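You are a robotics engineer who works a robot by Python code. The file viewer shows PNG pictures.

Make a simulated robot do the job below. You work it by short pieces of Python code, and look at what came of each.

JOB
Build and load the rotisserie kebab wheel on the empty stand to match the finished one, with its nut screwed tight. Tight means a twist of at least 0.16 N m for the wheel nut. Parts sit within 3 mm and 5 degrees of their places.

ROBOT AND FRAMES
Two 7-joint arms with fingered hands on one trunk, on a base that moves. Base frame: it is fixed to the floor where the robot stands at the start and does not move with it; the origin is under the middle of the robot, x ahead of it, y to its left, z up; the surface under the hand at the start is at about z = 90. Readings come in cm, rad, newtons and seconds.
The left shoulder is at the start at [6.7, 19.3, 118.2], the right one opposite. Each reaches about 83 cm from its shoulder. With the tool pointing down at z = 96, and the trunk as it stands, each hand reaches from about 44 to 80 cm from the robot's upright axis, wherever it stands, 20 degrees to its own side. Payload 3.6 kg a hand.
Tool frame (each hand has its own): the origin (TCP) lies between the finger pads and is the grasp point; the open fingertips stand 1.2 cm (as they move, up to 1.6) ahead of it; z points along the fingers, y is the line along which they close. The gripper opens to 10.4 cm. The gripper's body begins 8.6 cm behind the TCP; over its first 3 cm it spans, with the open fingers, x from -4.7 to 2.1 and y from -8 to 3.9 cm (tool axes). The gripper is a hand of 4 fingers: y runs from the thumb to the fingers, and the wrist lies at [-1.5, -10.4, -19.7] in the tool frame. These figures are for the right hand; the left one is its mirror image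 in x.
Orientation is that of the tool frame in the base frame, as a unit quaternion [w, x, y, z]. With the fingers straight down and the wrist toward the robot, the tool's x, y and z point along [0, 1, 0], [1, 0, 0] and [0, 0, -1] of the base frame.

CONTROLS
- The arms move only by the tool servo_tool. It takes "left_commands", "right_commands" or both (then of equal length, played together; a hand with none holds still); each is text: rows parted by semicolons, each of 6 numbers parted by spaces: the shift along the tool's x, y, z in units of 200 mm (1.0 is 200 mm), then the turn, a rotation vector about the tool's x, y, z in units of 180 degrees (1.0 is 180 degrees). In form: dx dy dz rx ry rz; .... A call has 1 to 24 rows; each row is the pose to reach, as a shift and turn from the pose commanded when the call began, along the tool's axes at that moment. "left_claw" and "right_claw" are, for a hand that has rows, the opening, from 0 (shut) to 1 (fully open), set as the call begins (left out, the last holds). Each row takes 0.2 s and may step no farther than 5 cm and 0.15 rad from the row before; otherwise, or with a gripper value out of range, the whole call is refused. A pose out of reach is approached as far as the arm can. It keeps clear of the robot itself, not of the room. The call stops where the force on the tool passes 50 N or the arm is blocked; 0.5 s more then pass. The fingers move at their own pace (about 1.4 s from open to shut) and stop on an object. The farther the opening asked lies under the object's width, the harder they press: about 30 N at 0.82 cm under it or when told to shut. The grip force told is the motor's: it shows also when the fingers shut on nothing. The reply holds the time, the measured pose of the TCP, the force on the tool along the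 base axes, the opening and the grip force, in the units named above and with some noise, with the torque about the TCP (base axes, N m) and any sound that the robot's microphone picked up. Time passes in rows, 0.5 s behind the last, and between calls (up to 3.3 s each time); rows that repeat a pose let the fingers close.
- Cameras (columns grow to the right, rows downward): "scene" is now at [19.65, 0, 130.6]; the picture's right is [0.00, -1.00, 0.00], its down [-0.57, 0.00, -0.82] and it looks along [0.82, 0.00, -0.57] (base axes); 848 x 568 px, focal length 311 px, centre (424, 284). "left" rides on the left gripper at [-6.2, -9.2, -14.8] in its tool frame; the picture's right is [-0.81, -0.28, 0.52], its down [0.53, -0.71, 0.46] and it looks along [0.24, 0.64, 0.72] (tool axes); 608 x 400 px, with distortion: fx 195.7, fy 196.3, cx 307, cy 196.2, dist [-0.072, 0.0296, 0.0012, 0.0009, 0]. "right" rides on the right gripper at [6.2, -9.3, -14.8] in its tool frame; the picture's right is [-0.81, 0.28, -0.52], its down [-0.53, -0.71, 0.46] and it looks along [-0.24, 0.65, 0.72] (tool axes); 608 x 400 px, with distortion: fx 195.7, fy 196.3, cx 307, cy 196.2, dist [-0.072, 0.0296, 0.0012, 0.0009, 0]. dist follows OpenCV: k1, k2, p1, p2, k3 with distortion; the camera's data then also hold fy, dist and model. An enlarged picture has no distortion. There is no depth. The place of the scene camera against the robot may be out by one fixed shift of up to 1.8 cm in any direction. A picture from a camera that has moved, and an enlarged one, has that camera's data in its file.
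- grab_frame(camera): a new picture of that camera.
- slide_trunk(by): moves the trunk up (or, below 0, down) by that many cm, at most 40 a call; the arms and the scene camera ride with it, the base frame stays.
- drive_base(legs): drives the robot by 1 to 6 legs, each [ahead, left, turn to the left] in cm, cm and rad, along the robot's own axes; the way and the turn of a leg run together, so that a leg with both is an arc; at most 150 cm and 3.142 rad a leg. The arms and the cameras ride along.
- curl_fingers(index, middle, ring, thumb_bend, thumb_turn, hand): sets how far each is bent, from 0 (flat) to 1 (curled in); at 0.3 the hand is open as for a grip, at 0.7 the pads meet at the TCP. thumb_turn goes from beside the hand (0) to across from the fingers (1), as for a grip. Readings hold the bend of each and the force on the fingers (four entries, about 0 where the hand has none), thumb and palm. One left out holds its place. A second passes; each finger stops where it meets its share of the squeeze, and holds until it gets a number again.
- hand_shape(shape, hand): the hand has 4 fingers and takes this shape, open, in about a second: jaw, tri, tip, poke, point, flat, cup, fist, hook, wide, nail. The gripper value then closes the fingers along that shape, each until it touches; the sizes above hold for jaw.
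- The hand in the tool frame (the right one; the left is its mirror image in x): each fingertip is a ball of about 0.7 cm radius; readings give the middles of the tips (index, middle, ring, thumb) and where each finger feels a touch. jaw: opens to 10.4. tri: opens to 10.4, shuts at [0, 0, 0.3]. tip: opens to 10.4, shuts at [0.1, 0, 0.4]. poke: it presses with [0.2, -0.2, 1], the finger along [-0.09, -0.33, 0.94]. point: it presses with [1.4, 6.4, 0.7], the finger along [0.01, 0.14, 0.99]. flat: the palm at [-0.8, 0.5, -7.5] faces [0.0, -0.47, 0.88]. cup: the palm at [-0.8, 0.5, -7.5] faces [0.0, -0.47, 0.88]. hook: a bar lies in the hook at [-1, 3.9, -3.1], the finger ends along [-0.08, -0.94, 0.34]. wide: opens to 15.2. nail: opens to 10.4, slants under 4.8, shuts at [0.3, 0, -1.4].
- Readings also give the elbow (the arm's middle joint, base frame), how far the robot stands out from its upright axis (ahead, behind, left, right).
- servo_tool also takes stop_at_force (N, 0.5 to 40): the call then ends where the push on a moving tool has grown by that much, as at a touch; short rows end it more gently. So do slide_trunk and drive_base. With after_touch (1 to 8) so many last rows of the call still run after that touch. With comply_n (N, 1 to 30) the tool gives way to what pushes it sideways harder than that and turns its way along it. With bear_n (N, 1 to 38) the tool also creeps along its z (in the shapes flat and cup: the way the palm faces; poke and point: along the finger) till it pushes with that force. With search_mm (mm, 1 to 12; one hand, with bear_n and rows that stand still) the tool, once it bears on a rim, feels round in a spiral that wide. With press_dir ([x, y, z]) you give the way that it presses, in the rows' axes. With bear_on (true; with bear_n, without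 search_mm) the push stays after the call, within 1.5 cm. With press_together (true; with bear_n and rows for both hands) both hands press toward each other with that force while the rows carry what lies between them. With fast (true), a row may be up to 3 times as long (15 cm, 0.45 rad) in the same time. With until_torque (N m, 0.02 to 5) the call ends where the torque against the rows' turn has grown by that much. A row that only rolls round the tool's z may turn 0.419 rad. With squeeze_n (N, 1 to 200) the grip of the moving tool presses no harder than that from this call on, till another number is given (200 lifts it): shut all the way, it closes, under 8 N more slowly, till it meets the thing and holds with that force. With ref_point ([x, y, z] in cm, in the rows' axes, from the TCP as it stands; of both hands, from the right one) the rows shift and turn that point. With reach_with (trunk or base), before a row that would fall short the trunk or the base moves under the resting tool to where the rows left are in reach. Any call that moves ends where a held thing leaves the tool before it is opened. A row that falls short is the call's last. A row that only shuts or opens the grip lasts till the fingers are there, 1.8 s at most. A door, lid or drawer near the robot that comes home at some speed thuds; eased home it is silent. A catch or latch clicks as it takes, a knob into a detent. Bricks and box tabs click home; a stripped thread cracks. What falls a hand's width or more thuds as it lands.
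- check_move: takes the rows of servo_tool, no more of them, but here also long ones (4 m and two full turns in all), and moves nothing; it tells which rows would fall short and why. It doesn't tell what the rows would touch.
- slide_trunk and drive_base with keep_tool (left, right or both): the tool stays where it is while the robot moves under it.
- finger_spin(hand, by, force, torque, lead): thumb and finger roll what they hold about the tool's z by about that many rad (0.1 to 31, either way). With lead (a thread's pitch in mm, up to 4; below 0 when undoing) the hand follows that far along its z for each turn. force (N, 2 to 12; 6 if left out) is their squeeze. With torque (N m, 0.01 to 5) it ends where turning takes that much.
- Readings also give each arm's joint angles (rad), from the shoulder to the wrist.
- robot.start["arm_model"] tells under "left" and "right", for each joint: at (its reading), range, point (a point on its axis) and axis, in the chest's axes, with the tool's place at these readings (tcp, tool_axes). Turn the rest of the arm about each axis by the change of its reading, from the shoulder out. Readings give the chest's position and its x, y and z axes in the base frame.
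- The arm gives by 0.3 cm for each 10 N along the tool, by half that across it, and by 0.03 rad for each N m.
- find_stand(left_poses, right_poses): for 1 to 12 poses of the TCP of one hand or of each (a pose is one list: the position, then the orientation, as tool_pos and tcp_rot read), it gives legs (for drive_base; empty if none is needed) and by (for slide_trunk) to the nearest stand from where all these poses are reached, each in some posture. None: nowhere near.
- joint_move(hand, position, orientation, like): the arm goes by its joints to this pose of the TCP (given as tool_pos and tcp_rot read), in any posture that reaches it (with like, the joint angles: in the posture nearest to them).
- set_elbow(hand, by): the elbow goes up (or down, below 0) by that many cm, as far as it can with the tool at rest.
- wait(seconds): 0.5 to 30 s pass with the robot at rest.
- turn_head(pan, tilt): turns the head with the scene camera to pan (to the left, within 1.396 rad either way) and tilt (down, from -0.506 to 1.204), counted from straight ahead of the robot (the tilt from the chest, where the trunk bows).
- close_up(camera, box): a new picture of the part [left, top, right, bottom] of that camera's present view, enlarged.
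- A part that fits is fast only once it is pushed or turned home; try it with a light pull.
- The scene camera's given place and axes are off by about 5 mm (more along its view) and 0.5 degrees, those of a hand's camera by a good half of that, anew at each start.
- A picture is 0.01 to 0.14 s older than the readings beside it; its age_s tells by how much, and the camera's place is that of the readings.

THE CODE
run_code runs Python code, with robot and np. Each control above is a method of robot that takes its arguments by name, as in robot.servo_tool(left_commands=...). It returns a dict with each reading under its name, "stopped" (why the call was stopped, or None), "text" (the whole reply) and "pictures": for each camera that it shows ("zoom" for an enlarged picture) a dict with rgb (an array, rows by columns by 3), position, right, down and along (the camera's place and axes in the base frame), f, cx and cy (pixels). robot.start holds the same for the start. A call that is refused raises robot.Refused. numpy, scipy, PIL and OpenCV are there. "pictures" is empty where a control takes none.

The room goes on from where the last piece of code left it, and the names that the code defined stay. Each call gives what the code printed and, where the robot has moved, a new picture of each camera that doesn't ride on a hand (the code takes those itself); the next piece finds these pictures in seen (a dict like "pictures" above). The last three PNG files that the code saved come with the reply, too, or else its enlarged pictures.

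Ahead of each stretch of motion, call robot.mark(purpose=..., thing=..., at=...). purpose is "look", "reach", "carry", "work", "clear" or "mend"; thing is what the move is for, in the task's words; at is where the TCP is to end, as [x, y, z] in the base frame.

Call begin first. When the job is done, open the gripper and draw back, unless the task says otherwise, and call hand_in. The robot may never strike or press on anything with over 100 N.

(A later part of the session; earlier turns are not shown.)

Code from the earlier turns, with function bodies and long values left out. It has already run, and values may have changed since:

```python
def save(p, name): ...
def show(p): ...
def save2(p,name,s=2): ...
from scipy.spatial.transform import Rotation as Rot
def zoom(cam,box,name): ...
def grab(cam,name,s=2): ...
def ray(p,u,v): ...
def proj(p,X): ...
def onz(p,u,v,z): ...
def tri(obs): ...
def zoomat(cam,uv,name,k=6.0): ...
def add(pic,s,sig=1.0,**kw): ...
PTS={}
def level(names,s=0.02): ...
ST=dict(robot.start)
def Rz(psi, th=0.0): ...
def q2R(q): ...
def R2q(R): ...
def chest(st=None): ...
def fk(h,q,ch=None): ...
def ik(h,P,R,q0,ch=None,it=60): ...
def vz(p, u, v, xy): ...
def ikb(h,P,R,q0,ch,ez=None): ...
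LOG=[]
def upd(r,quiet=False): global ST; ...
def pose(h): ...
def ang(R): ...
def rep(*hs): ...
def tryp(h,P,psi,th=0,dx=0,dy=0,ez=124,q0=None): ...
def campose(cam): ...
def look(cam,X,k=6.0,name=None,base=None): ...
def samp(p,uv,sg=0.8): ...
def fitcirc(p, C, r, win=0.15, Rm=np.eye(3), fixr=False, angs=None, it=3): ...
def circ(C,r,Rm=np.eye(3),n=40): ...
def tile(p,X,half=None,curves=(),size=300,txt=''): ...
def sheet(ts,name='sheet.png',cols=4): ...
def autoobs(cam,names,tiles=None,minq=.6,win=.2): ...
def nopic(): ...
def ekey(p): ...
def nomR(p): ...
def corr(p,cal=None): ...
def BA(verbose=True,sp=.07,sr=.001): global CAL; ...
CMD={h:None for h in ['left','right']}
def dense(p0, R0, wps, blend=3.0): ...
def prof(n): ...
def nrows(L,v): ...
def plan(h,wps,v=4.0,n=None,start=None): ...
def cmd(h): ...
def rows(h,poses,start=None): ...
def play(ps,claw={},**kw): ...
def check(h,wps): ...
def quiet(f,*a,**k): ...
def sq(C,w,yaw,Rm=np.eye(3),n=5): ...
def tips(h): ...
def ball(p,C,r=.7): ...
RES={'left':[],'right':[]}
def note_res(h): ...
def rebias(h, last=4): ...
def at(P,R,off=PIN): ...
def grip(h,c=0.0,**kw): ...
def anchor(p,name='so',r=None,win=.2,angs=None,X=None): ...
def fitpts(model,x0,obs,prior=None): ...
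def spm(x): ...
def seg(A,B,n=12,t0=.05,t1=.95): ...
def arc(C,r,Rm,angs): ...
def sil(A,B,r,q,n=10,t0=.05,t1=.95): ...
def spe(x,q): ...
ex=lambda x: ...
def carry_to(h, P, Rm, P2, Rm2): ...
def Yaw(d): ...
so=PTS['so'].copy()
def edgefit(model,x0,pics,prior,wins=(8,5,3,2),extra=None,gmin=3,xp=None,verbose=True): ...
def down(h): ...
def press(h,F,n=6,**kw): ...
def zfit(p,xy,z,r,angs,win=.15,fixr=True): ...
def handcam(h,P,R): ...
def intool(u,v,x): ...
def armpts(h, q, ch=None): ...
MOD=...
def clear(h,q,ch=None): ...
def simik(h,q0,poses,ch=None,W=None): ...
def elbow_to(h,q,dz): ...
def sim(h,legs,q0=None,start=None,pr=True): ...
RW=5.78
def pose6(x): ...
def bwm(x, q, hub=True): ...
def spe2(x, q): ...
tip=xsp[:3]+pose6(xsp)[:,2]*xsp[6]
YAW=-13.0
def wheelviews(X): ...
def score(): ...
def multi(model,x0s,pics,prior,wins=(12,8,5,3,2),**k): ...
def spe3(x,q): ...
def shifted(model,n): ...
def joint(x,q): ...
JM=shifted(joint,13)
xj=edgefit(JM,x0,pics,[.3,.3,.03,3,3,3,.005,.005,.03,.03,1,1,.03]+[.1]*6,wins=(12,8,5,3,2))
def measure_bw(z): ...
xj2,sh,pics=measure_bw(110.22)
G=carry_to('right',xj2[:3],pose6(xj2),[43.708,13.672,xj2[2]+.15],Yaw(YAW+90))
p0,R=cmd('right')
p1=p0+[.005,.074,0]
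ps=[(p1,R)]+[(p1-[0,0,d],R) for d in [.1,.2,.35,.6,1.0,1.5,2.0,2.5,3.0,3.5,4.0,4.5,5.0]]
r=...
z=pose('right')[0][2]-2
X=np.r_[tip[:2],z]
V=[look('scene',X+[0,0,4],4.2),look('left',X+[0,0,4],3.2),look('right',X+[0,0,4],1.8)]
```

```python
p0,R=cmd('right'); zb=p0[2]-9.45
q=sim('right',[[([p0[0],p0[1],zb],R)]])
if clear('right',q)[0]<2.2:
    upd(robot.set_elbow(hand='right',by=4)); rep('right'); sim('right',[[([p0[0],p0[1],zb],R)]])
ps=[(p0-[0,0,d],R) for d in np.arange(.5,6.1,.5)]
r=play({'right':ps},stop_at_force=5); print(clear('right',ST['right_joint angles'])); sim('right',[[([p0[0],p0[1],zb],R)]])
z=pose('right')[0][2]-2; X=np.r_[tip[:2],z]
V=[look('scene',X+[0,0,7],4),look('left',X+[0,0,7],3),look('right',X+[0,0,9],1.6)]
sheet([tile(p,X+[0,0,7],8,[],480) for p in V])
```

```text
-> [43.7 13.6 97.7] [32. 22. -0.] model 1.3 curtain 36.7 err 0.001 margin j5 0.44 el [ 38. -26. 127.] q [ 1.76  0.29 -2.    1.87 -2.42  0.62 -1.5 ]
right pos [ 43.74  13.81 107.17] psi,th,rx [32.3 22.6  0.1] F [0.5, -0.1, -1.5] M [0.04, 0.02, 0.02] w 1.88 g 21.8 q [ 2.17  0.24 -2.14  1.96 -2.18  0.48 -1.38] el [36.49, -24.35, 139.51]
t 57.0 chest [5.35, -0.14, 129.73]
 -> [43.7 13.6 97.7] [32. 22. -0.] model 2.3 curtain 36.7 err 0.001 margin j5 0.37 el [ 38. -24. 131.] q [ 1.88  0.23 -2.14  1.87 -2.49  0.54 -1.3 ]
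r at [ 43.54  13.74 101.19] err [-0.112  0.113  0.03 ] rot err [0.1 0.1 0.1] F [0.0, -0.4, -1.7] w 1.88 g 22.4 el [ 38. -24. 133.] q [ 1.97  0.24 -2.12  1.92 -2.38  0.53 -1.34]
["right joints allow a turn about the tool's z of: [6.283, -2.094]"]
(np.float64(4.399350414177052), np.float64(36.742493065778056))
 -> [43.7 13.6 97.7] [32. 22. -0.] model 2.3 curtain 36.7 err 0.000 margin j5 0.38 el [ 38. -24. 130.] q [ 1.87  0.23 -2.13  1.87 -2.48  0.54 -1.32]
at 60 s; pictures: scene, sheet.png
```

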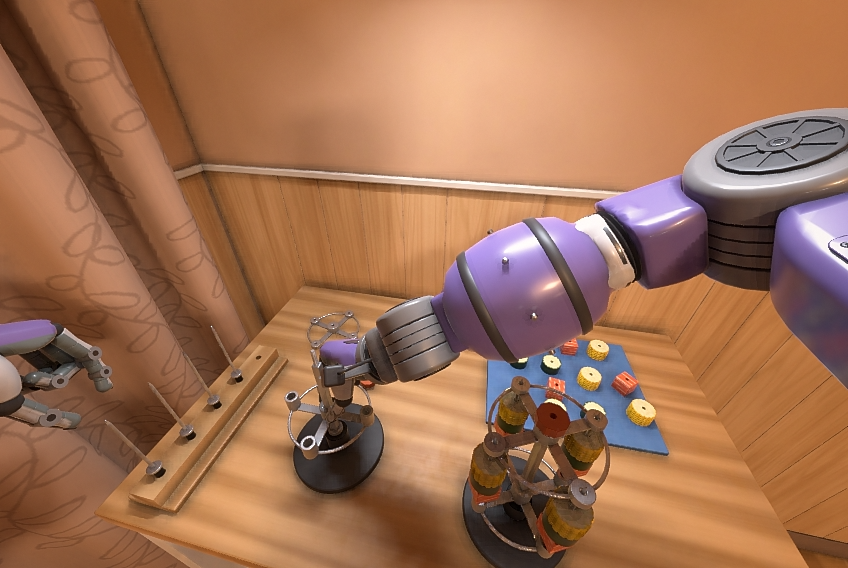

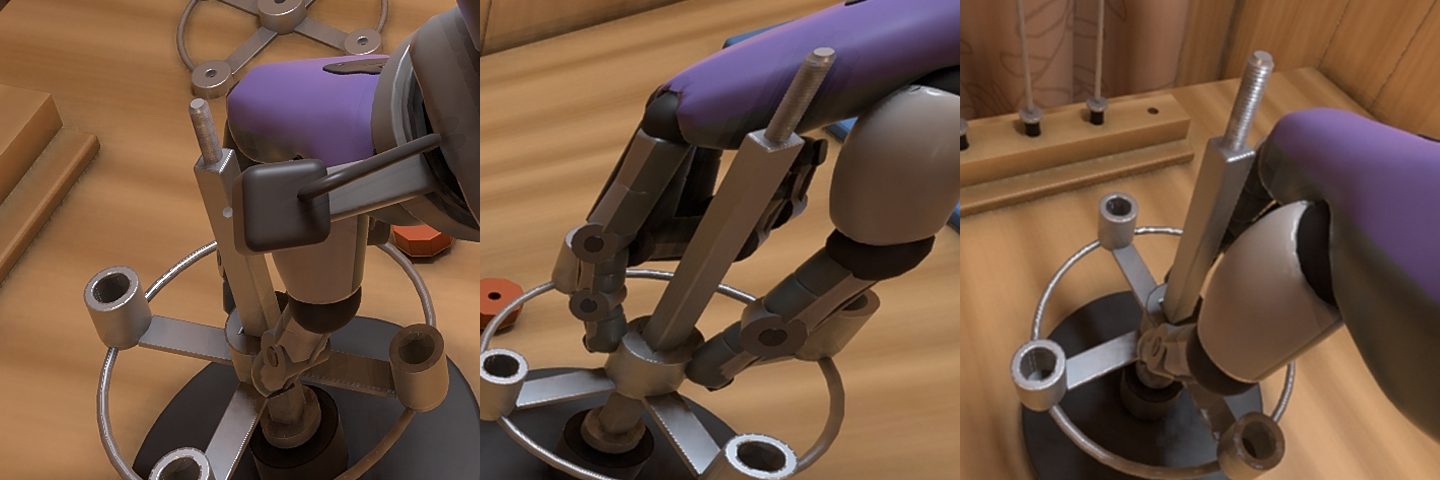

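```python
p0,R=cmd('right')
ps=[(p0-[0,0,d],R) for d in [.5,1,1.5,2,2.5,2.9,3.2,3.45,3.7,3.9,4.1]]
r=play({'right':ps},stop_at_force=8); print(clear('right',ST['right_joint angles']))
X=np.r_[so[:2],95.83]; V=[look('scene',X+[0,0,1],5),look('left',X+[0,0,1],4)]; anchor(V[1],angs=np.arange(20,200,4))
xw5=edgefit(bwm,np.r_[X,0,0,77,.62,.94],V,[.1,.1,.3,2,2,2,.005,.005])
sheet([tile(p,X+[0,0,1],7.8,[bwm(xw5,corr(p))[:,:3]],480) for p in V])
```

```text
STOPPED: stopped in row 11 (right hand): the force on the tool changed by as much as was asked; the commanded pose now lies on the row's line, as far along as the tool got
r at [43.62 13.78 97.63] err [-0.032  0.153  0.57 ] rot err [0.1 0.1 0.1] F [0.3, 0.4, 1.0] w 1.92 g 22.3 el [ 38. -24. 131.] q [ 1.88  0.23 -2.14  1.87 -2.49  0.53 -1.31]
["right joints allow a turn about the tool's z of: [3.142, -1.92]", "stopped in row 11 (right hand): the force on the tool changed by as much as was asked; the commanded pose now lies on the row's line, as far along as the tool got"]
(np.float64(2.379817858358085), np.float64(36.59949394207621))
anchor left [ 0.067 -0.044  0.06 ] q 0.47
edgefit [43.737 13.712 95.895  0.093  0.233 77.64   0.62   0.94 ] sd [0.01  0.008 0.014 0.16  0.191 0.075 0.004 0.004] inl ['86/130', '77/130']
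at 63 s; pictures: scene, sheet.png
```

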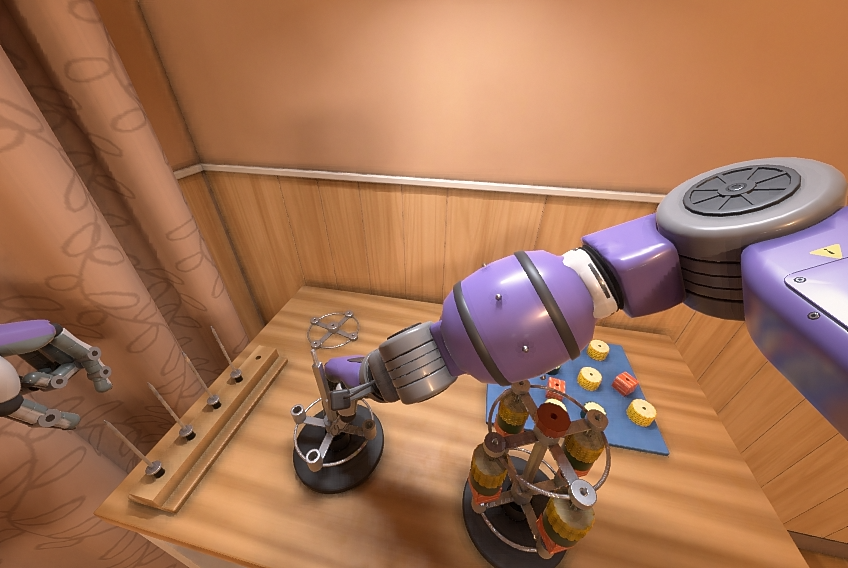

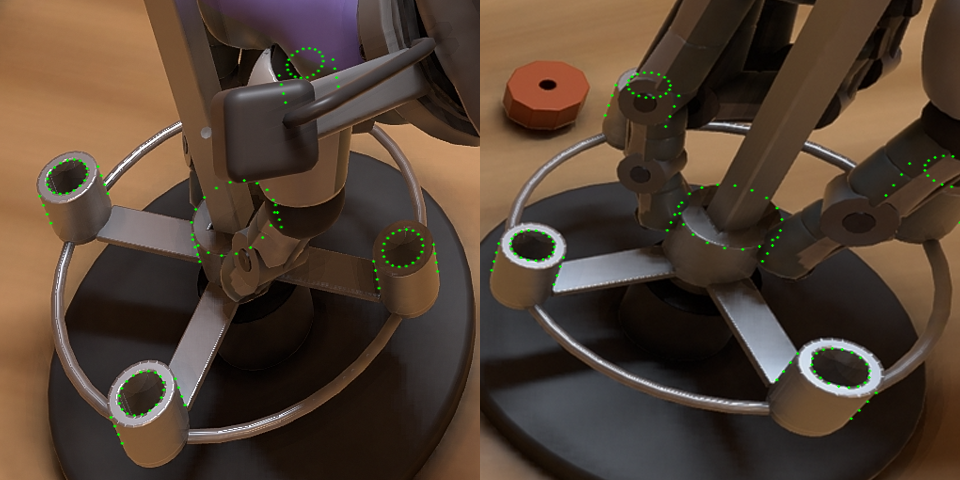

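```python
p0,R=cmd('right'); Wt=(np.array([56,-8,112.]),Rz(32,15))
W=[(p0-R[:,2]*7+[.6,-1,0],R,3),(p0-R[:,2]*17+[3,-4,0],R,5),Wt]
sim('right',[W]); print(proj(handcam('right',*Wt),[so+[0,0,3],so+[0,0,18]]))
robot.mark(purpose='clear',thing='bottom wheel',at=Wt[0].tolist())
play({'right':[(p0,R)]*2+plan('right',W,v=3.5)},claw={'right':.42}); RES['right']=[]; note_res('right')
upd(robot.hand_shape(shape='tri',hand='right')); note_res('right'); print(ST['right_fingertips'],ST['right_bend'],ST['right_width'])
X=np.r_[so[:2],95.83]; V=[look('scene',X+[0,0,1],5),look('left',X+[0,0,1],4),look('right',X+[0,0,1],4)]
BWM=shifted(lambda x,q:np.vstack([bwm(x,q),arc(so,1.625,np.eye(3),np.degrees(np.arctan2(*(q['position']-so)[1::-1]))+np.arange(-90,91,10))]),8)
xw5=edgefit(BWM,np.r_[X,0,0,77,.62,.94,np.zeros(6)],V,[.1,.1,.3,2,2,2,.005,.005]+[.1]*6)
sheet([tile(p,X+[0,0,1],7.8,[BWM(xw5,corr(p))[:,:3]],480) for p in V])
```

```text
-> [ 56.  -8. 112.] [32. 15. -0.] model 2.5 curtain 36.8 err 0.001 margin j3 0.04 el [ 30. -38. 139.] q [ 2.26  0.72 -2.19  1.74 -1.21  0.55 -2.79]
[[132.278 203.387]
 [ 61.391 112.892]]
r at [ 56.08  -8.15 112.02] err [ 0.08 -0.15  0.02] rot err [-0.   0.1 -0.3] F [0.5, 0.5, -0.6] w 4.44 g 0.1 el [ 30. -39. 137.] q [ 2.19  0.75 -2.09  1.73 -1.29  0.61 -2.75]
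["right joints allow a turn about the tool's z of: [2.793, -0.175]"]
[[0.74, 5.83, 0.33], [-0.93, 5.27, 0.47], [-2.52, -0.72, -5.54], [-0.06, -5.87, 0.22]] [0.3, 0.35, 0.95, 0.33, 0.98] 10.05
edgefit [43.71  13.703 95.918  0.071  0.032 77.614  0.62   0.941 -0.022  0.015 -0.133  0.055 -0.133  0.007] sd [0.013 0.009 0.021 0.118 0.109 0.047 0.003 0.004 0.023 0.03  0.044 0.014 0.032 0.043] inl ['123/149', '122/149', '132/149']
at 68 s; pictures: scene, sheet.png
```

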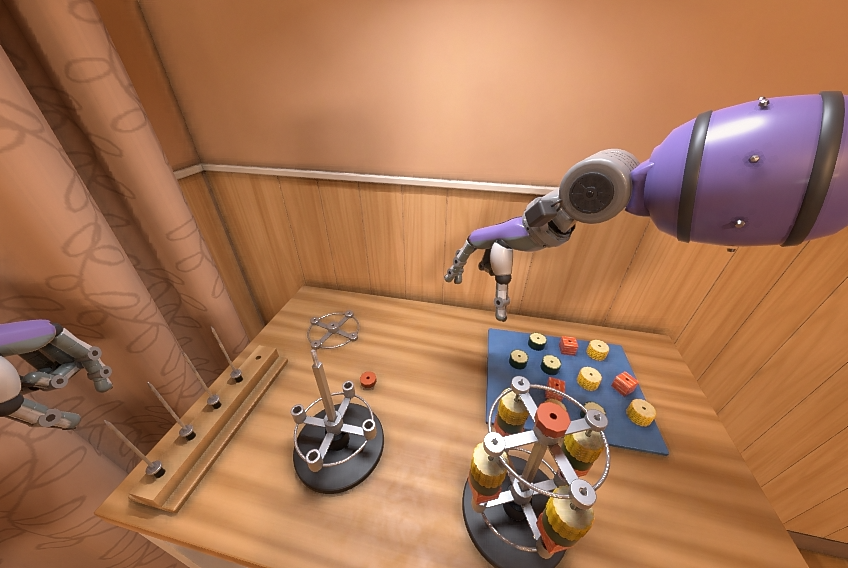

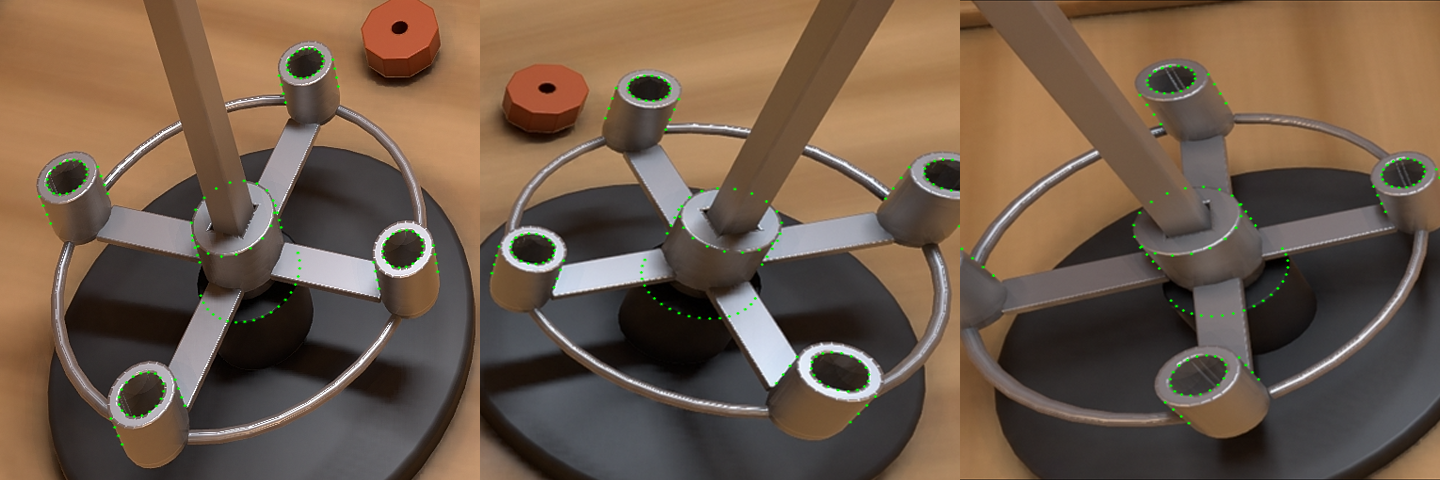

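```python
SK=dict(rr=.21,rc=1.0,rh=.55,tc=.25,Lt=11.3,Lh=4.3)
def skm(x,q,D=None,top=11,hl=1.5,bottom=False):
    # origin: middle of the collar's top; x = o(3), rx, ry
    D=D or SK; Rm=pose6(np.r_[x[:5],0]); o=x[:3]; z=Rm[:,2]; a0=np.degrees(np.arctan2(*(q['position']-o)[1::-1]))
    E=[sil(o+z*.6,o+z*min(top,D['Lt']-1.0),D['rr'],q,14),arc(o,D['rc'],Rm,a0+np.r_[np.arange(75,160,12),-np.arange(75,160,12)]),arc(o-z*D['tc'],D['rc'],Rm,a0+np.arange(-60,61,12)),sil(o-z*1.0,o-z*hl,D['rh'],q,6)]
    if bottom: E.append(arc(o-z*D['Lh'],D['rh'],Rm,a0+np.arange(-60,61,12)))
    return np.vstack(E)
def skd(x,q): return skm(x,q,dict(SK,rr=x[5],rc=x[6],rh=x[7],tc=x[8]),hl=1.8)
ts=[]
for k in ['sk1','sk2','sk3','sk4']:
    X=PTS[k]-[0,0,11.3]; V=[look('scene',X+[0,0,5],4),look('right',X+[0,0,5],4)]+([look('left',X+[0,0,2],4)] if k!='sk1' else [])
    x=edgefit(shifted(skd,9),np.r_[X,0,0,.21,1,.55,.25,xw5[8:]],V,[.2,.2,.2,1,1,.03,.05,.05,.05]+[.02]*6); PTS[k+'c']=x[:3]
    if k=='sk2': ts=[tile(p,X,2.2,[shifted(skd,9)(x,corr(p))[:,:3]],400) for p in V]
sheet(ts)
CUP={n:xw5[:3]+pose6(xw5)@[RW*np.cos(a),RW*np.sin(a),2.44] for n,a in zip('BCDA',np.radians([0,90,180,270]))}; print(CUP)
OBST={'rack':np.vstack([np.linspace(PTS[k]-[0,0,11],PTS[k],5) for k in['sk1','sk2','sk3','sk4']]),'stand':np.vstack([np.linspace(so,so+[0,0,17.8],8)]+[np.linspace(c,c+[0,0,13.6],6) for c in CUP.values()])}
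def clear(h,q,ch=None):
    S=armpts(h,q,ch); O=MOD if h=='right' else np.vstack([MOD,OBST['rack']]); O=np.vstack([O,OBST['stand']])
    dm=(np.linalg.norm(S[:,None,:3]-O[None],axis=2)-S[:,3:]).min()
    return dm,(60.5-(S[:,:2]@[.225,.974]+S[:,3])).min()
Rk=Rz(3,-9); legs=[]
for k,c,psi in [('sk1','D',-50),('sk2','A',-50),('sk3','C',-100),('sk4','B',-25)]:
    Rc=Rz(psi,-9); legs+=[[at(PTS[k]+[0,0,3],Rk)],[at(PTS[k]-[0,0,4.5],Rk)],[at(PTS[k]+[0,0,-.5],Rk),at(PTS[k]+[0,-8,4],Rz(-10,-9)),at(CUP[c]+[0,0,12],Rc)],[at(CUP[c]+[0,0,9],Rc)],[at(CUP[c]+[0,0,16.5],Rc),at(PTS[k]+[0,-8,6],Rz(-10,-9))]]
sim('left',legs);
```

```text
edgefit [37.87  37.523 95.757 -0.143  0.038  0.198  0.902  0.574  0.272 -0.022  0.015 -0.133  0.059 -0.132  0.008] sd [0.015 0.028 0.036 0.242 0.12  0.007 0.013 0.01  0.032 0.02  0.02  0.02  0.018 0.018 0.018] inl ['59/67', '56/67']
edgefit [43.213 36.314 95.777  0.117 -0.031  0.196  0.896  0.569  0.273 -0.031 -0.004 -0.139  0.076 -0.135  0.001] sd [0.014 0.02  0.032 0.143 0.107 0.006 0.012 0.012 0.032 0.017 0.016 0.019 0.015 0.019 0.017] inl ['65/67', '60/67', '49/67']
edgefit [48.573 35.139 95.759  0.026  0.012  0.198  0.9    0.566  0.263 -0.031 -0.004 -0.139  0.075 -0.137  0.002] sd [0.017 0.02  0.032 0.148 0.126 0.007 0.013 0.013 0.034 0.017 0.016 0.019 0.015 0.019 0.018] inl ['61/67', '64/67', '57/67']
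edgefit [53.942 33.973 95.749  0.107 -0.073  0.197  0.902  0.561  0.266 -0.029  0.001 -0.139  0.069 -0.139  0.001] sd [0.02  0.02  0.034 0.148 0.144 0.007 0.014 0.014 0.036 0.018 0.017 0.019 0.016 0.019 0.018] inl ['64/67', '63/67', '60/67']
{'B': array([44.952, 19.345, 98.365]), 'C': array([38.066, 14.94 , 98.363]), 'D': array([42.472,  8.054, 98.352]), 'A': array([49.357, 12.46 , 98.354])}
 -> [ 37.8  37.5 110.6] [ 3. -9.  0.] model 9.9 curtain 5.6 err 0.000 margin j4 0.21 el [  2.  47. 116.] q [-0.29  1.04  0.87  2.3   1.28 -1.43  0.42]
 -> [ 37.8  37.5 103.1] [ 3. -9.  0.] model 3.0 curtain 6.2 err 0.001 margin j4 0.21 el [ -0.  45. 114.] q [-0.36  0.93  0.71  2.28  1.11 -1.26  0.34]
 -> [ 42.5   8.1 110.7] [-50.  -9.   0.] model 3.5 curtain 3.0 err 0.001 margin j4 0.09 el [ 25.  41. 143.] q [-0.61  2.32  0.69  2.22  1.77 -0.41  0.34]
 -> [ 42.5   8.1 107.7] [-50.  -9.   0.] model 2.6 curtain 7.8 err 0.000 margin j2 0.20 el [ 27.  40. 143.] q [-0.65  2.36  0.63  2.22  1.62 -0.32  0.45]
 -> [ 37.9  29.5 113.6] [-10.  -9.   0.] model 3.1 curtain 3.1 err 0.001 margin j4 0.10 el [  7.  48. 117.] q [ 0.    1.14  0.62  2.41  1.38 -1.49  0.49]
 -> [ 43.2  36.4 110.6] [ 3. -9.  0.] model 9.9 curtain 4.5 err 0.001 margin j4 0.13 el [  8.  48. 118.] q [ 0.01  1.16  0.51  2.18  1.21 -1.38  0.5 ]
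 -> [ 43.2  36.4 103.1] [ 3. -9.  0.] model 3.0 curtain 4.8 err 0.001 margin j4 0.33 el [  6.  47. 114.] q [-0.08  1.03  0.41  2.16  1.05 -1.25  0.43]
 -> [ 49.4  12.5 110.7] [-50.  -9.   0.] model 3.5 curtain 3.1 err 0.001 margin j4 0.25 el [ 27.  40. 116.] q [ 1.08  0.76 -0.58  1.93  1.37 -1.49  0.03]
 -> [ 49.4  12.5 107.7] [-50.  -9.   0.] model 2.9 curtain 8.2 err 0.001 margin j6 0.55 el [ 26.  40. 114.] q [ 1.01  0.77 -0.59  1.93  1.33 -1.43 -0.01]
 -> [ 43.3  28.4 113.6] [-10.  -9.   0.] model 3.4 curtain 3.1 err 0.001 margin j4 0.25 el [ 10.  50. 126.] q [ 0.24  1.46  0.17  2.27  1.41 -1.16  0.59]
 -> [ 48.6  35.2 110.6] [ 3. -9.  0.] model 9.9 curtain 2.4 err 0.001 margin j4 0.27 el [ 12.  50. 125.] q [ 0.47  1.41 -0.13  2.04  1.26 -1.13  0.63]
 -> [ 48.6  35.2 103.1] [ 3. -9.  0.] model 3.0 curtain 2.4 err 0.001 margin j4 0.47 el [ 11.  50. 122.] q [ 0.31  1.36 -0.18  2.01  1.11 -0.97  0.64]
 -> [ 38.1  14.9 110.7] [-100.   -9.    0.] model 3.5 curtain 2.6 err 0.001 margin j6 0.24 el [ 26.  41. 116.] q [ 1.03  0.81 -0.54  2.    1.84 -1.76 -0.64]
 -> [ 38.1  14.9 107.7] [-100.   -9.    0.] model 2.4 curtain 7.4 err 0.001 margin j6 0.27 el [ 24.  41. 114.] q [ 0.96  0.82 -0.56  2.    1.78 -1.72 -0.7 ]
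 -> [ 48.6  27.2 113.6] [-10.  -9.   0.] model 2.8 curtain 3.2 err 0.001 margin j6 0.21 el [ 17.  48. 121.] q [ 0.86  1.2  -0.34  2.1   1.28 -1.37  0.54]
 -> [ 53.9  34.  110.6] [ 3. -9.  0.] model 9.9 curtain 3.2 err 0.001 margin j4 0.44 el [ 18.  47. 120.] q [ 0.86  1.15 -0.38  1.86  1.13 -1.31  0.55]
 -> [ 53.9  34.  103.1] [ 3. -9.  0.] model 3.0 curtain 3.5 err 0.000 margin j4 0.65 el [ 16.  47. 118.] q [ 0.68  1.14 -0.41  1.84  1.04 -1.12  0.55]
 -> [ 45.   19.4 110.7] [-25.  -9.   0.] model 3.5 curtain 3.7 err 0.001 margin j4 0.27 el [ 19.  47. 118.] q [ 0.84  1.1  -0.42  2.25  1.26 -1.36  0.48]
 -> [ 45.   19.4 107.7] [-25.  -9.   0.] model 2.9 curtain 4.1 err 0.000 margin j4 0.27 el [ 17.  47. 118.] q [ 0.75  1.1  -0.44  2.24  1.2  -1.28  0.47]
 -> [ 54.   26.  113.6] [-10.  -9.   0.] model 3.4 curtain 3.9 err 0.001 margin j4 0.27 el [ 22.  45. 119.] q [ 1.04  1.   -0.47  1.91  1.17 -1.45  0.47]
at 68 s; pictures: sheet.png
```

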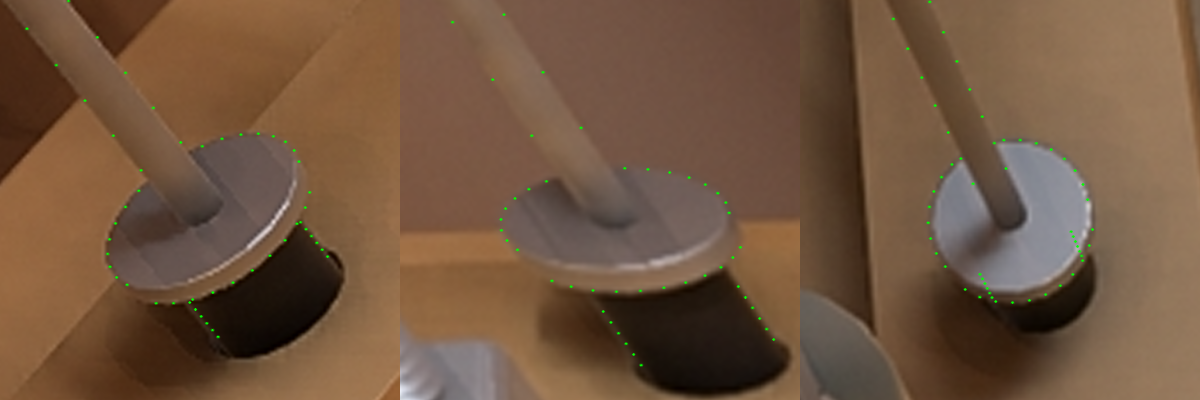

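```python
SK=dict(rr=.198,rc=.9,rh=.567,tc=.27,Lt=11.46,Lh=4.3)
def settle(h):
    # the hand has stood still for several readings: take their mean as its pose
    p=np.array(ST[h+'_tool_pos']); Ls=[]
    for l in LOG[::-1]:
        if np.linalg.norm(np.array(l[h+'_tool_pos'])-p)>.45 or np.abs(np.array(l[h+'_joint angles'])-ST[h+'_joint angles']).max()>.012: break
        Ls.append(l)
    P=np.mean([l[h+'_tool_pos'] for l in Ls],0); R=Rot.from_matrix([q2R(l[h+'_tcp_rot']) for l in Ls]).mean().as_matrix()
    if len(Ls)>=2 or CMD[h] is None: CMD[h]=(P,R)
    RES[h]=[]; print('settle',h,len(Ls),P)
settle('left')
G=at(PTS['sk1c']+[0,0,7],Rk)
robot.mark(purpose='reach',thing='skewer',at=G[0].tolist())
play({'left':plan('left',[(G[0]+[0,0,6],Rk,1.5),G],v=2.5)},claw={'left':.18}); note_res('left')
V=[look('scene',G[0],6),look('left',G[0],3),look('right',G[0],6)]
sheet([tile(p,G[0]+[0,0,1],4,[tips('left')],420) for p in V])
```

```text
settle left 21 [ 37.973  37.612 110.842]
l at [ 37.74  37.39 103.04] err [-0.127 -0.191 -0.083] rot err [ 0.1 -0.1  0.1] F [-0.1, 0.0, -0.8] w 1.71 g 0.1 el [ -0.  45. 113.] q [-0.36  0.92  0.7   2.28  1.1  -1.27  0.34]
["left joints allow a turn about the tool's z of: [3.491, -2.269]"]
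at 70 s; pictures: scene, sheet.png
```

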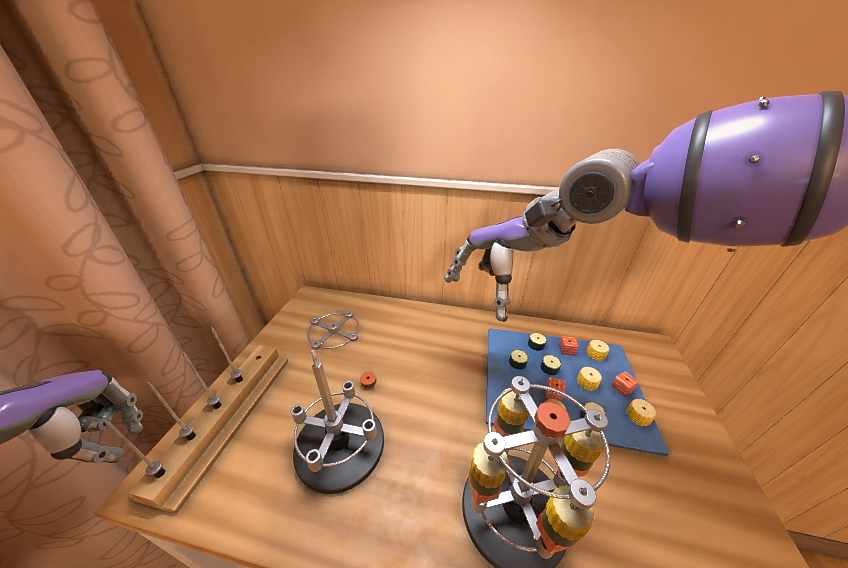

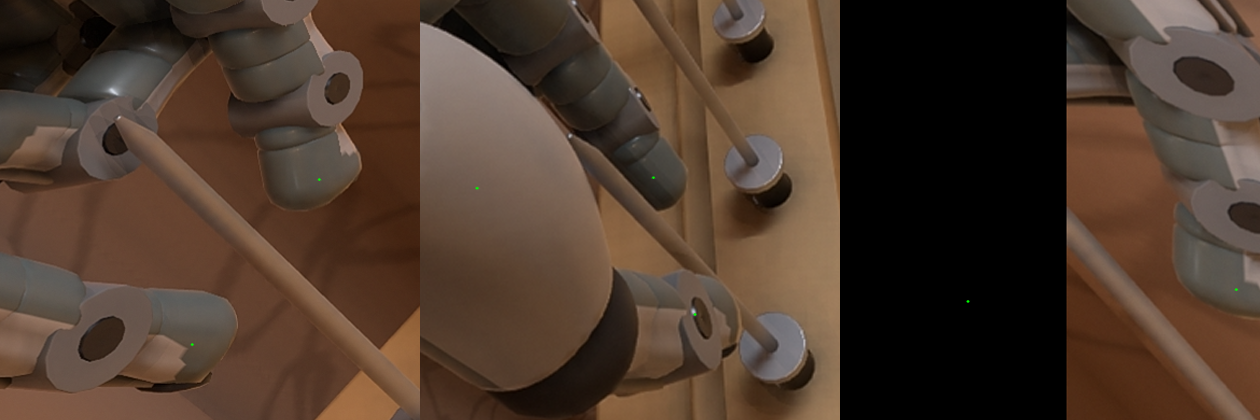

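```python
grip('left',0.0,squeeze_n=7)
p0,R=cmd('left')
robot.mark(purpose='carry',thing='skewer',at=(CUP['D']+[0,0,12]).tolist())
play({'left':plan('left',[(p0+[0,0,4.5],R)],v=1.8)}); note_res('left'); print(ST['left_fingertips'])
X=PTS['sk1c']+[0,0,4.5]; V=[look('scene',X+[0,0,3],3.5),look('left',X+[0,0,1],3)]
sheet([tile(p,X+[0,0,3],h,[],500) for p,h in zip(V,(9,5))])
```

```text
l at [ 37.73  37.35 103.08] err [-0.137 -0.231 -0.043] rot err [-0. -0.  0.] F [0.2, -0.7, -0.8] w 0.01 g 5.0 el [ -0.  45. 113.] q [-0.35  0.92  0.7   2.28  1.11 -1.27  0.34]
["left joints allow a turn about the tool's z of: [3.491, -2.269]"]
tips [[-0.19, 0.1, 0.32], [0.92, -0.29, -5.14], [2.51, -0.69, -6.07], [0.0, -0.61, 0.24]] ff [0.0, 1.9, 0.0, 0.0, 0.1, 0.1]
l at [ 37.73  37.38 107.6 ] err [-0.137 -0.201 -0.023] rot err [ 0.1 -0.1  0. ] F [0.3, 0.2, -0.4] w 0.01 g 7.0 el [  1.  47. 115.] q [-0.32  0.98  0.8   2.3   1.2  -1.37  0.39]
["left joints allow a turn about the tool's z of: [3.491, -3.142]"]
[[-0.13, 0.31, 0.35], [0.91, -0.37, -4.99], [2.57, -0.69, -5.82], [0.09, -0.57, 0.41]]
at 72 s; pictures: scene, sheet.png
```

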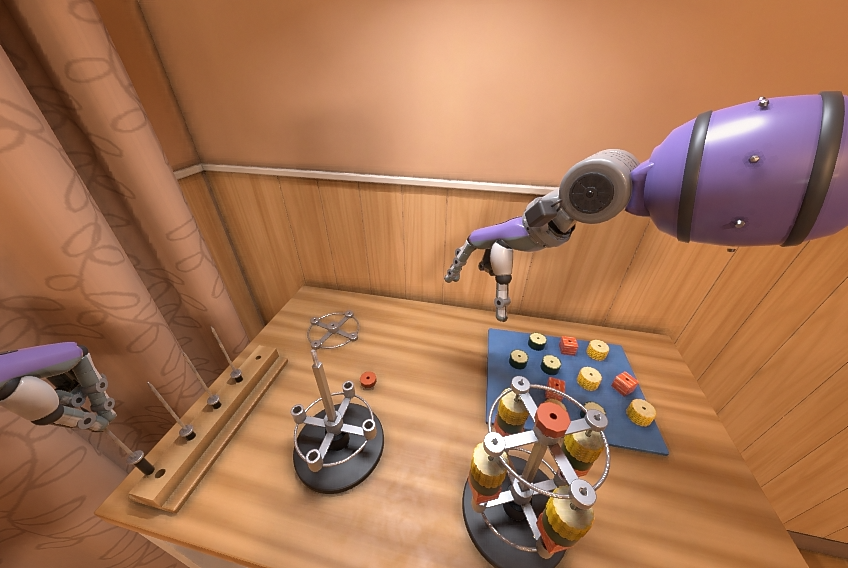

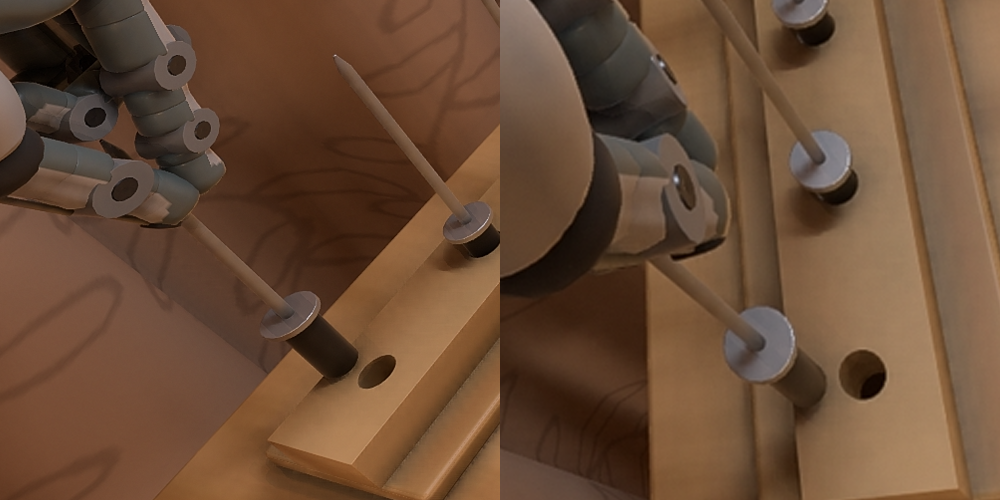

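```python
print(LOG[-1]['text'])
X=np.array([37.8,38.5,100]); V=[look('scene',X+[0,0,0],6),look('scene',X+[0,0,8],6),look('left',X+[0,0,-1],4),look('left',X+[0,0,9],3),look('right',X+[0,0,2],4)]
def skb(x,q): return skm(x,q,dict(SK,Lh=x[5]),top=6,hl=3.3,bottom=True)
c=tri([(corr(V[0]),*proj(corr(V[0]),X)[0])]+[(corr(V[2]),*proj(corr(V[2]),X)[0])])
sheet([tile(V[0],X,4,[],500),tile(V[1],X+[0,0,8],4,[],500),tile(V[2],X-[0,0,1],3.5,[],500),tile(V[3],X+[0,0,9],3.5,[],500),tile(V[4],X+[0,0,2],7,[],500)],cols=3)
```

```text
t: 72.4
left_tool_pos: [37.73, 37.38, 107.6]
left_tcp_rot: [0.057, 0.686, 0.723, -0.053]
left_ft_force: [0.3, 0.2, -0.4]
left_moment: [0.0, -0.01, 0.05]
left_width: 0.01
left_grip_force: 7.0
left_shape: tip
left_bend: [0.7, 0.95, 0.97, 0.7, 1.0]
left_finger forces: [0.0, 0.1, 0.0, 0.0, 0.0, 0.1]
left_fingertips: [[-0.13, 0.31, 0.35], [0.91, -0.37, -4.99], [2.57, -0.69, -5.82], [0.09, -0.57, 0.41]]
left_joint angles: [-0.316, 0.983, 0.803, 2.304, 1.203, -1.372, 0.389]
left_elbow: [1.22, 46.51, 114.64]
right_tool_pos: [56.05, -8.13, 112.01]
right_tcp_rot: [-0.115, 0.483, 0.866, 0.063]
right_ft_force: [0.1, -0.2, 0.7]
right_moment: [0.01, -0.02, 0.0]
right_width: 9.82
right_grip_force: 0.0
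right_shape: tri
right_bend: [0.31, 0.3, 0.95, 0.33, 0.98]
right_finger forces: [0.1, 0.0, 0.1, 0.0, 0.0, 0.0]
right_fingertips: [[0.89, 5.69, 0.28], [-0.88, 5.91, 0.46], [-2.52, -0.72, -5.54], [-0.03, -5.99, 0.27]]
right_joint angles: [2.194, 0.749, -2.093, 1.733, -1.288, 0.614, -2.747]
right_elbow: [30.45, -38.74, 137.49]
left joints allow a turn about the tool's z of: [3.491, -3.142]
trunk travel left (down, up): [-51.4, 2.2]
robot x, y, heading: [5.12, -0.0, -0.002]
stands out: [58.9, 26.0, 53.4, 46.4]
chest position: [5.42, 0.03, 129.63]
chest axes: [[0.9771, 0.0001, -0.2126], [-0.0001, 1.0, 0.0], [0.2126, 0.0, 0.9771]]
head pan, tilt: [0.0, 0.606]
at 72 s; pictures: sheet.png
```

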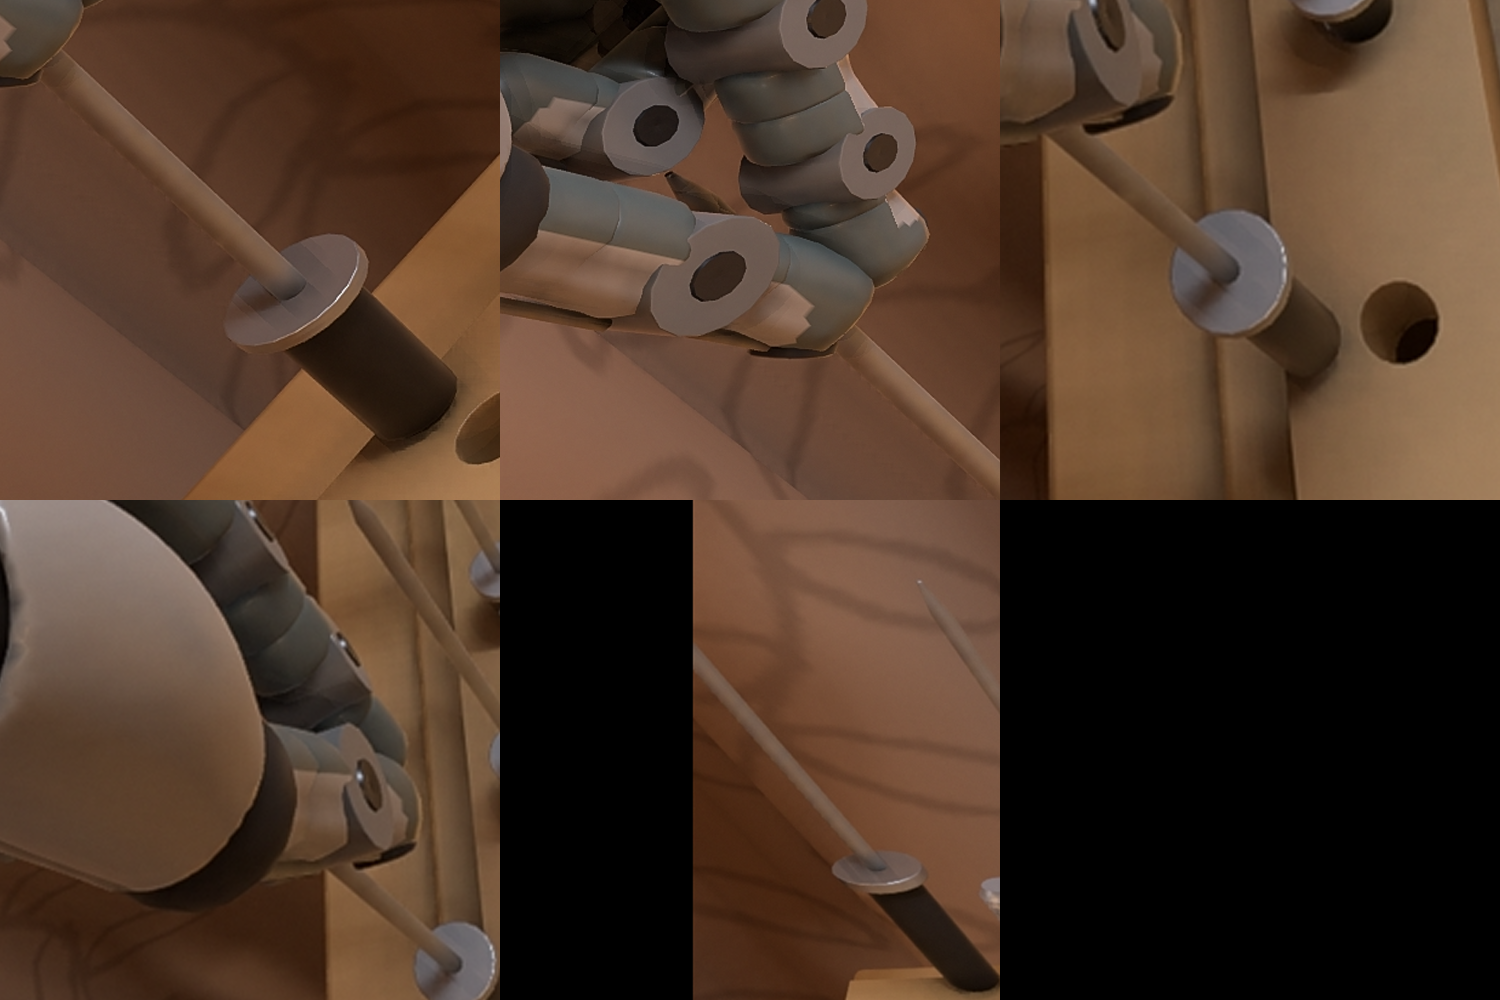

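```python
def untile(p,X,half,size,u,v):
    q=corr(p); uv=proj(q,X).mean(0); hp=half*q['f']/np.dot(np.array(X)-q['position'],q['along']); return uv-hp+np.array([u,v])*2*hp/size
c,e=tri([(corr(V[0]),*untile(V[0],X,4,500,290,286)),(corr(V[2]),*untile(V[2],X-[0,0,1],3.5,500,227,270)),(corr(V[4]),*untile(V[4],X+[0,0,2],7,500,380,366))]); print(c,e)
def two(x,q): return np.vstack([skm(x,q,dict(SK,Lh=x[5]),top=7,hl=3.3,bottom=True),skm(np.r_[PTS['sk2c'],0,0],q,hl=1.8)])
Vx=[V[0],V[1],V[2],V[4],look('left',PTS['sk2c'],4),look('right',PTS['sk2c']+[0,0,4],5),look('scene',PTS['sk2c']+[0,0,4],6)]
M2=shifted(two,6); xk=edgefit(M2,np.r_[c,0,0,4.3,np.zeros(6)],Vx,[.3,.3,.3,4,4,.4]+[.1]*6,wins=(12,8,5,3,2))
z=pose6(np.r_[xk[:5],0])[:,2]; print('tip',xk[:3]+z*11.46,'foot',xk[:3]-z*xk[5],'tips',tips('left'),'tip seen',vz(V[1],*untile(V[1],X+[0,0,8],4,500,166,173),xk[:2]))
for k in['sk2c']: print('rack top',tri([(corr('S_spin'),612,461.5),(corr('R_rack'),881/2,648/2),(corr('L_rack'),592/2,303/2)]))
sheet([tile(V[0],X,4,[M2(xk,corr(V[0]))[:,:3]],400),tile(V[2],X-[0,0,1],3.5,[M2(xk,corr(V[2]))[:,:3]],400),tile(V[4],X+[0,0,2],7,[M2(xk,corr(V[4]))[:,:3]],400)],cols=3)
```

```text
[38.124 39.156 98.041] [0.06  0.106 0.049]
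edgefit [38.072 38.992 98.177  0.015  0.006  4.118 -0.055  0.13  -0.199  0.075 -0.081 -0.04 ] sd [0.007 0.012 0.015 0.139 0.085 0.02  0.024 0.011 0.06  0.008 0.071 0.048] inl ['115/145', '64/145', '107/145', '128/145', '115/145', '112/145', '113/145']
tip [ 38.073  38.989 109.637] foot [38.071 38.994 94.06 ] tips [[ 38.05   37.214 107.275]
 [ 37.265  39.031 112.388]
 [ 36.851  40.781 112.949]
 [ 37.16   37.375 107.18 ]] tip seen [ 38.059  38.999 109.695]
rack top (array([61.724, 30.181, 93.858]), array([0.039, 0.044, 0.008]))
at 72 s; pictures: sheet.png
```

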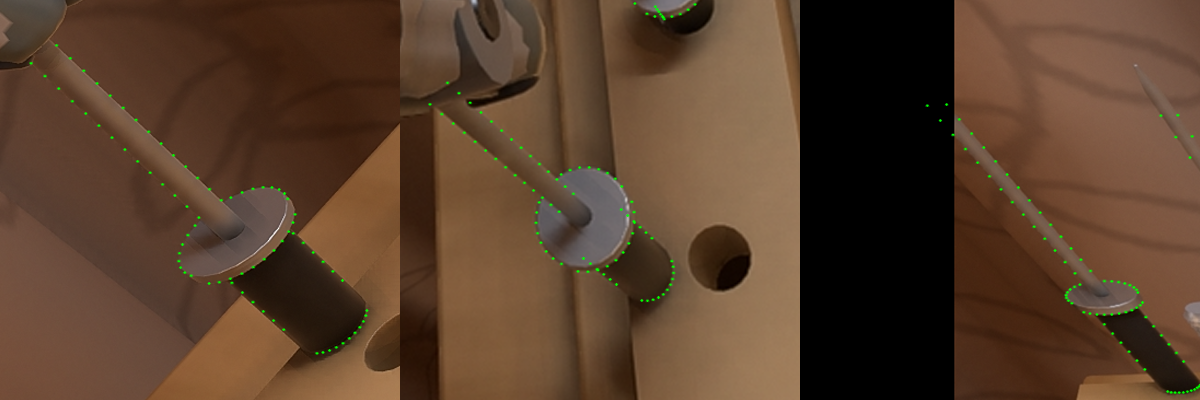

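```python
PTS['sk1c']=np.array([38.07,38.99,98.15]); G=at(PTS['sk1c']+[0,0,7],Rk)
robot.mark(purpose='mend',thing='skewer',at=G[0].tolist())
p0,R=cmd('left')
ps=[(p0+[0,0,.6],R),(p0+[0,0,1.1],R),(p0+[0,0,1.2],R)]+plan('left',[(np.r_[G[0][:2],p0[2]+1.2],R,.5),G],v=1.0,start=(p0+[0,0,1.2],R))
play({'left':ps},claw={'left':.2})
V=[look('scene',G[0],6),look('left',G[0],3),look('right',G[0],5)]
sheet([tile(p,G[0]+[0,0,0],3.5,[tips('left')[[0,3]],np.linspace(PTS['sk1c'],PTS['sk1c']+[0,0,11.46],12)],480) for p in V])
```

```text
l at [ 37.97  39.08 105.41] err [-0.097  0.032 -0.105] rot err [ 0.1 -0.1  0. ] F [-0.1, -0.4, -0.5] w 2.24 g 0.2 el [  0.  46. 114.] q [-0.33  0.95  0.78  2.24  1.18 -1.33  0.31]
["left joints allow a turn about the tool's z of: [3.491, -1.571]"]
at 75 s; pictures: scene, sheet.png
```

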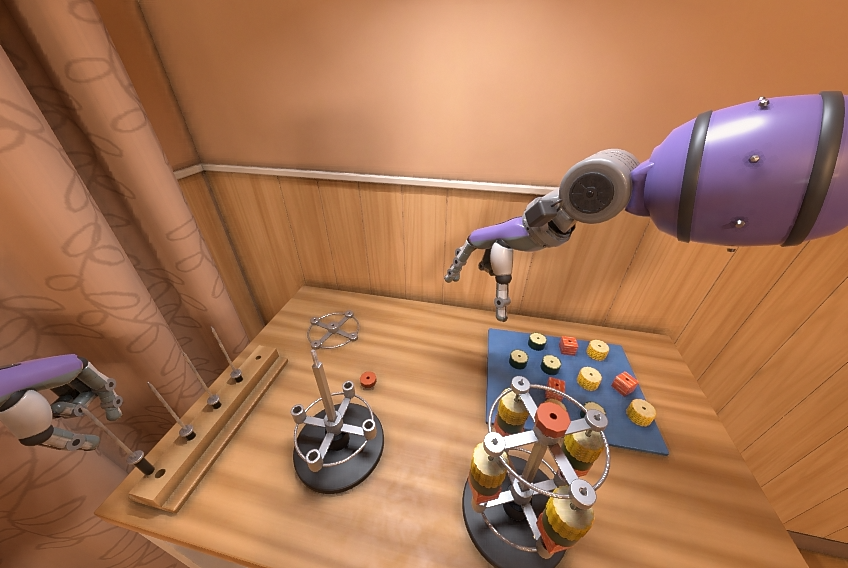

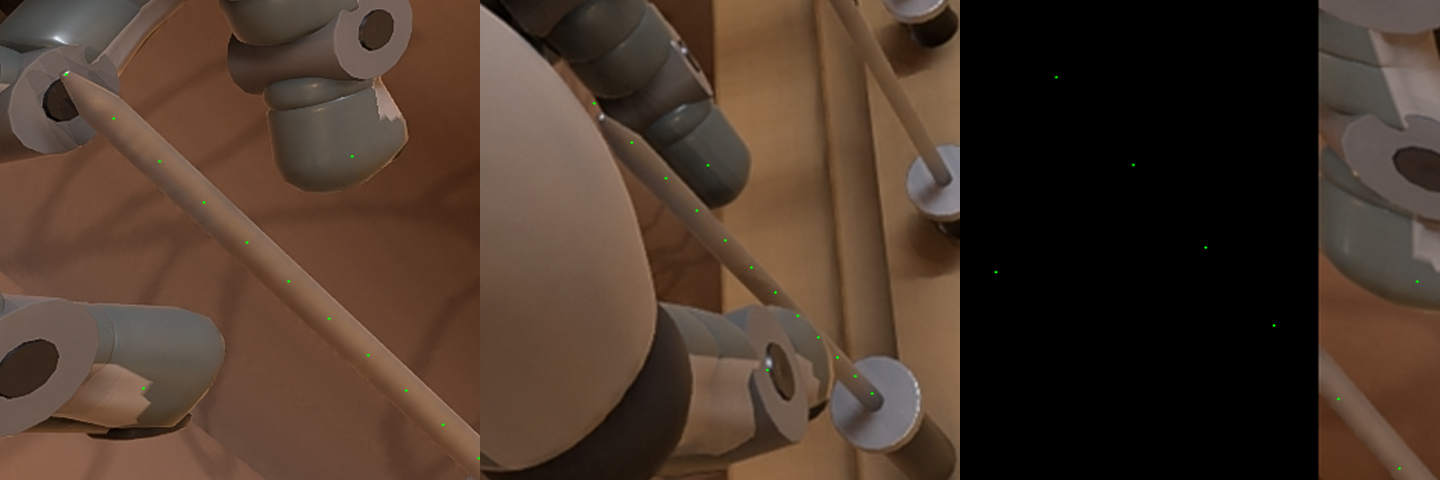

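```python
print(tips('left')[[0,3]].mean(0),ST['left_fingertips'])
p0,R=cmd('left'); play({'left':[(p0+[.15,-.05,0],R)]*9},claw={'left':0.0},squeeze_n=7); print(ST['left_fingertips'],ST['left_finger forces'])
V=[look('scene',G[0]-[0,0,3],4.5),look('left',G[0]-[0,0,4],3)]
sheet([tile(p,G[0]-[0,0,3],6,[np.linspace(PTS['sk1c'],PTS['sk1c']+[0,0,11.46],12)],480) for p in V])
```

```text
[ 37.918  39.029 105.038] [[-0.02, 1.76, 0.47], [0.92, -0.44, -4.66], [2.55, -0.67, -5.5], [0.04, -1.87, 0.28]]
l at [ 38.06  38.91 105.4 ] err [-0.157 -0.088 -0.115] rot err [ 0.1 -0.1  0. ] F [0.3, 0.2, 0.3] w 0.0 g 6.9 el [  1.  46. 114.] q [-0.32  0.95  0.77  2.24  1.18 -1.32  0.31]
["left joints allow a turn about the tool's z of: [3.491, -1.571]"]
[[-0.16, 0.21, 0.35], [0.88, -0.39, -5.25], [2.51, -0.59, -5.99], [0.14, -0.72, 0.32]] [0.1, 0.0, 0.1, 0.1, 0.0, 0.1]
at 78 s; pictures: scene, sheet.png
```

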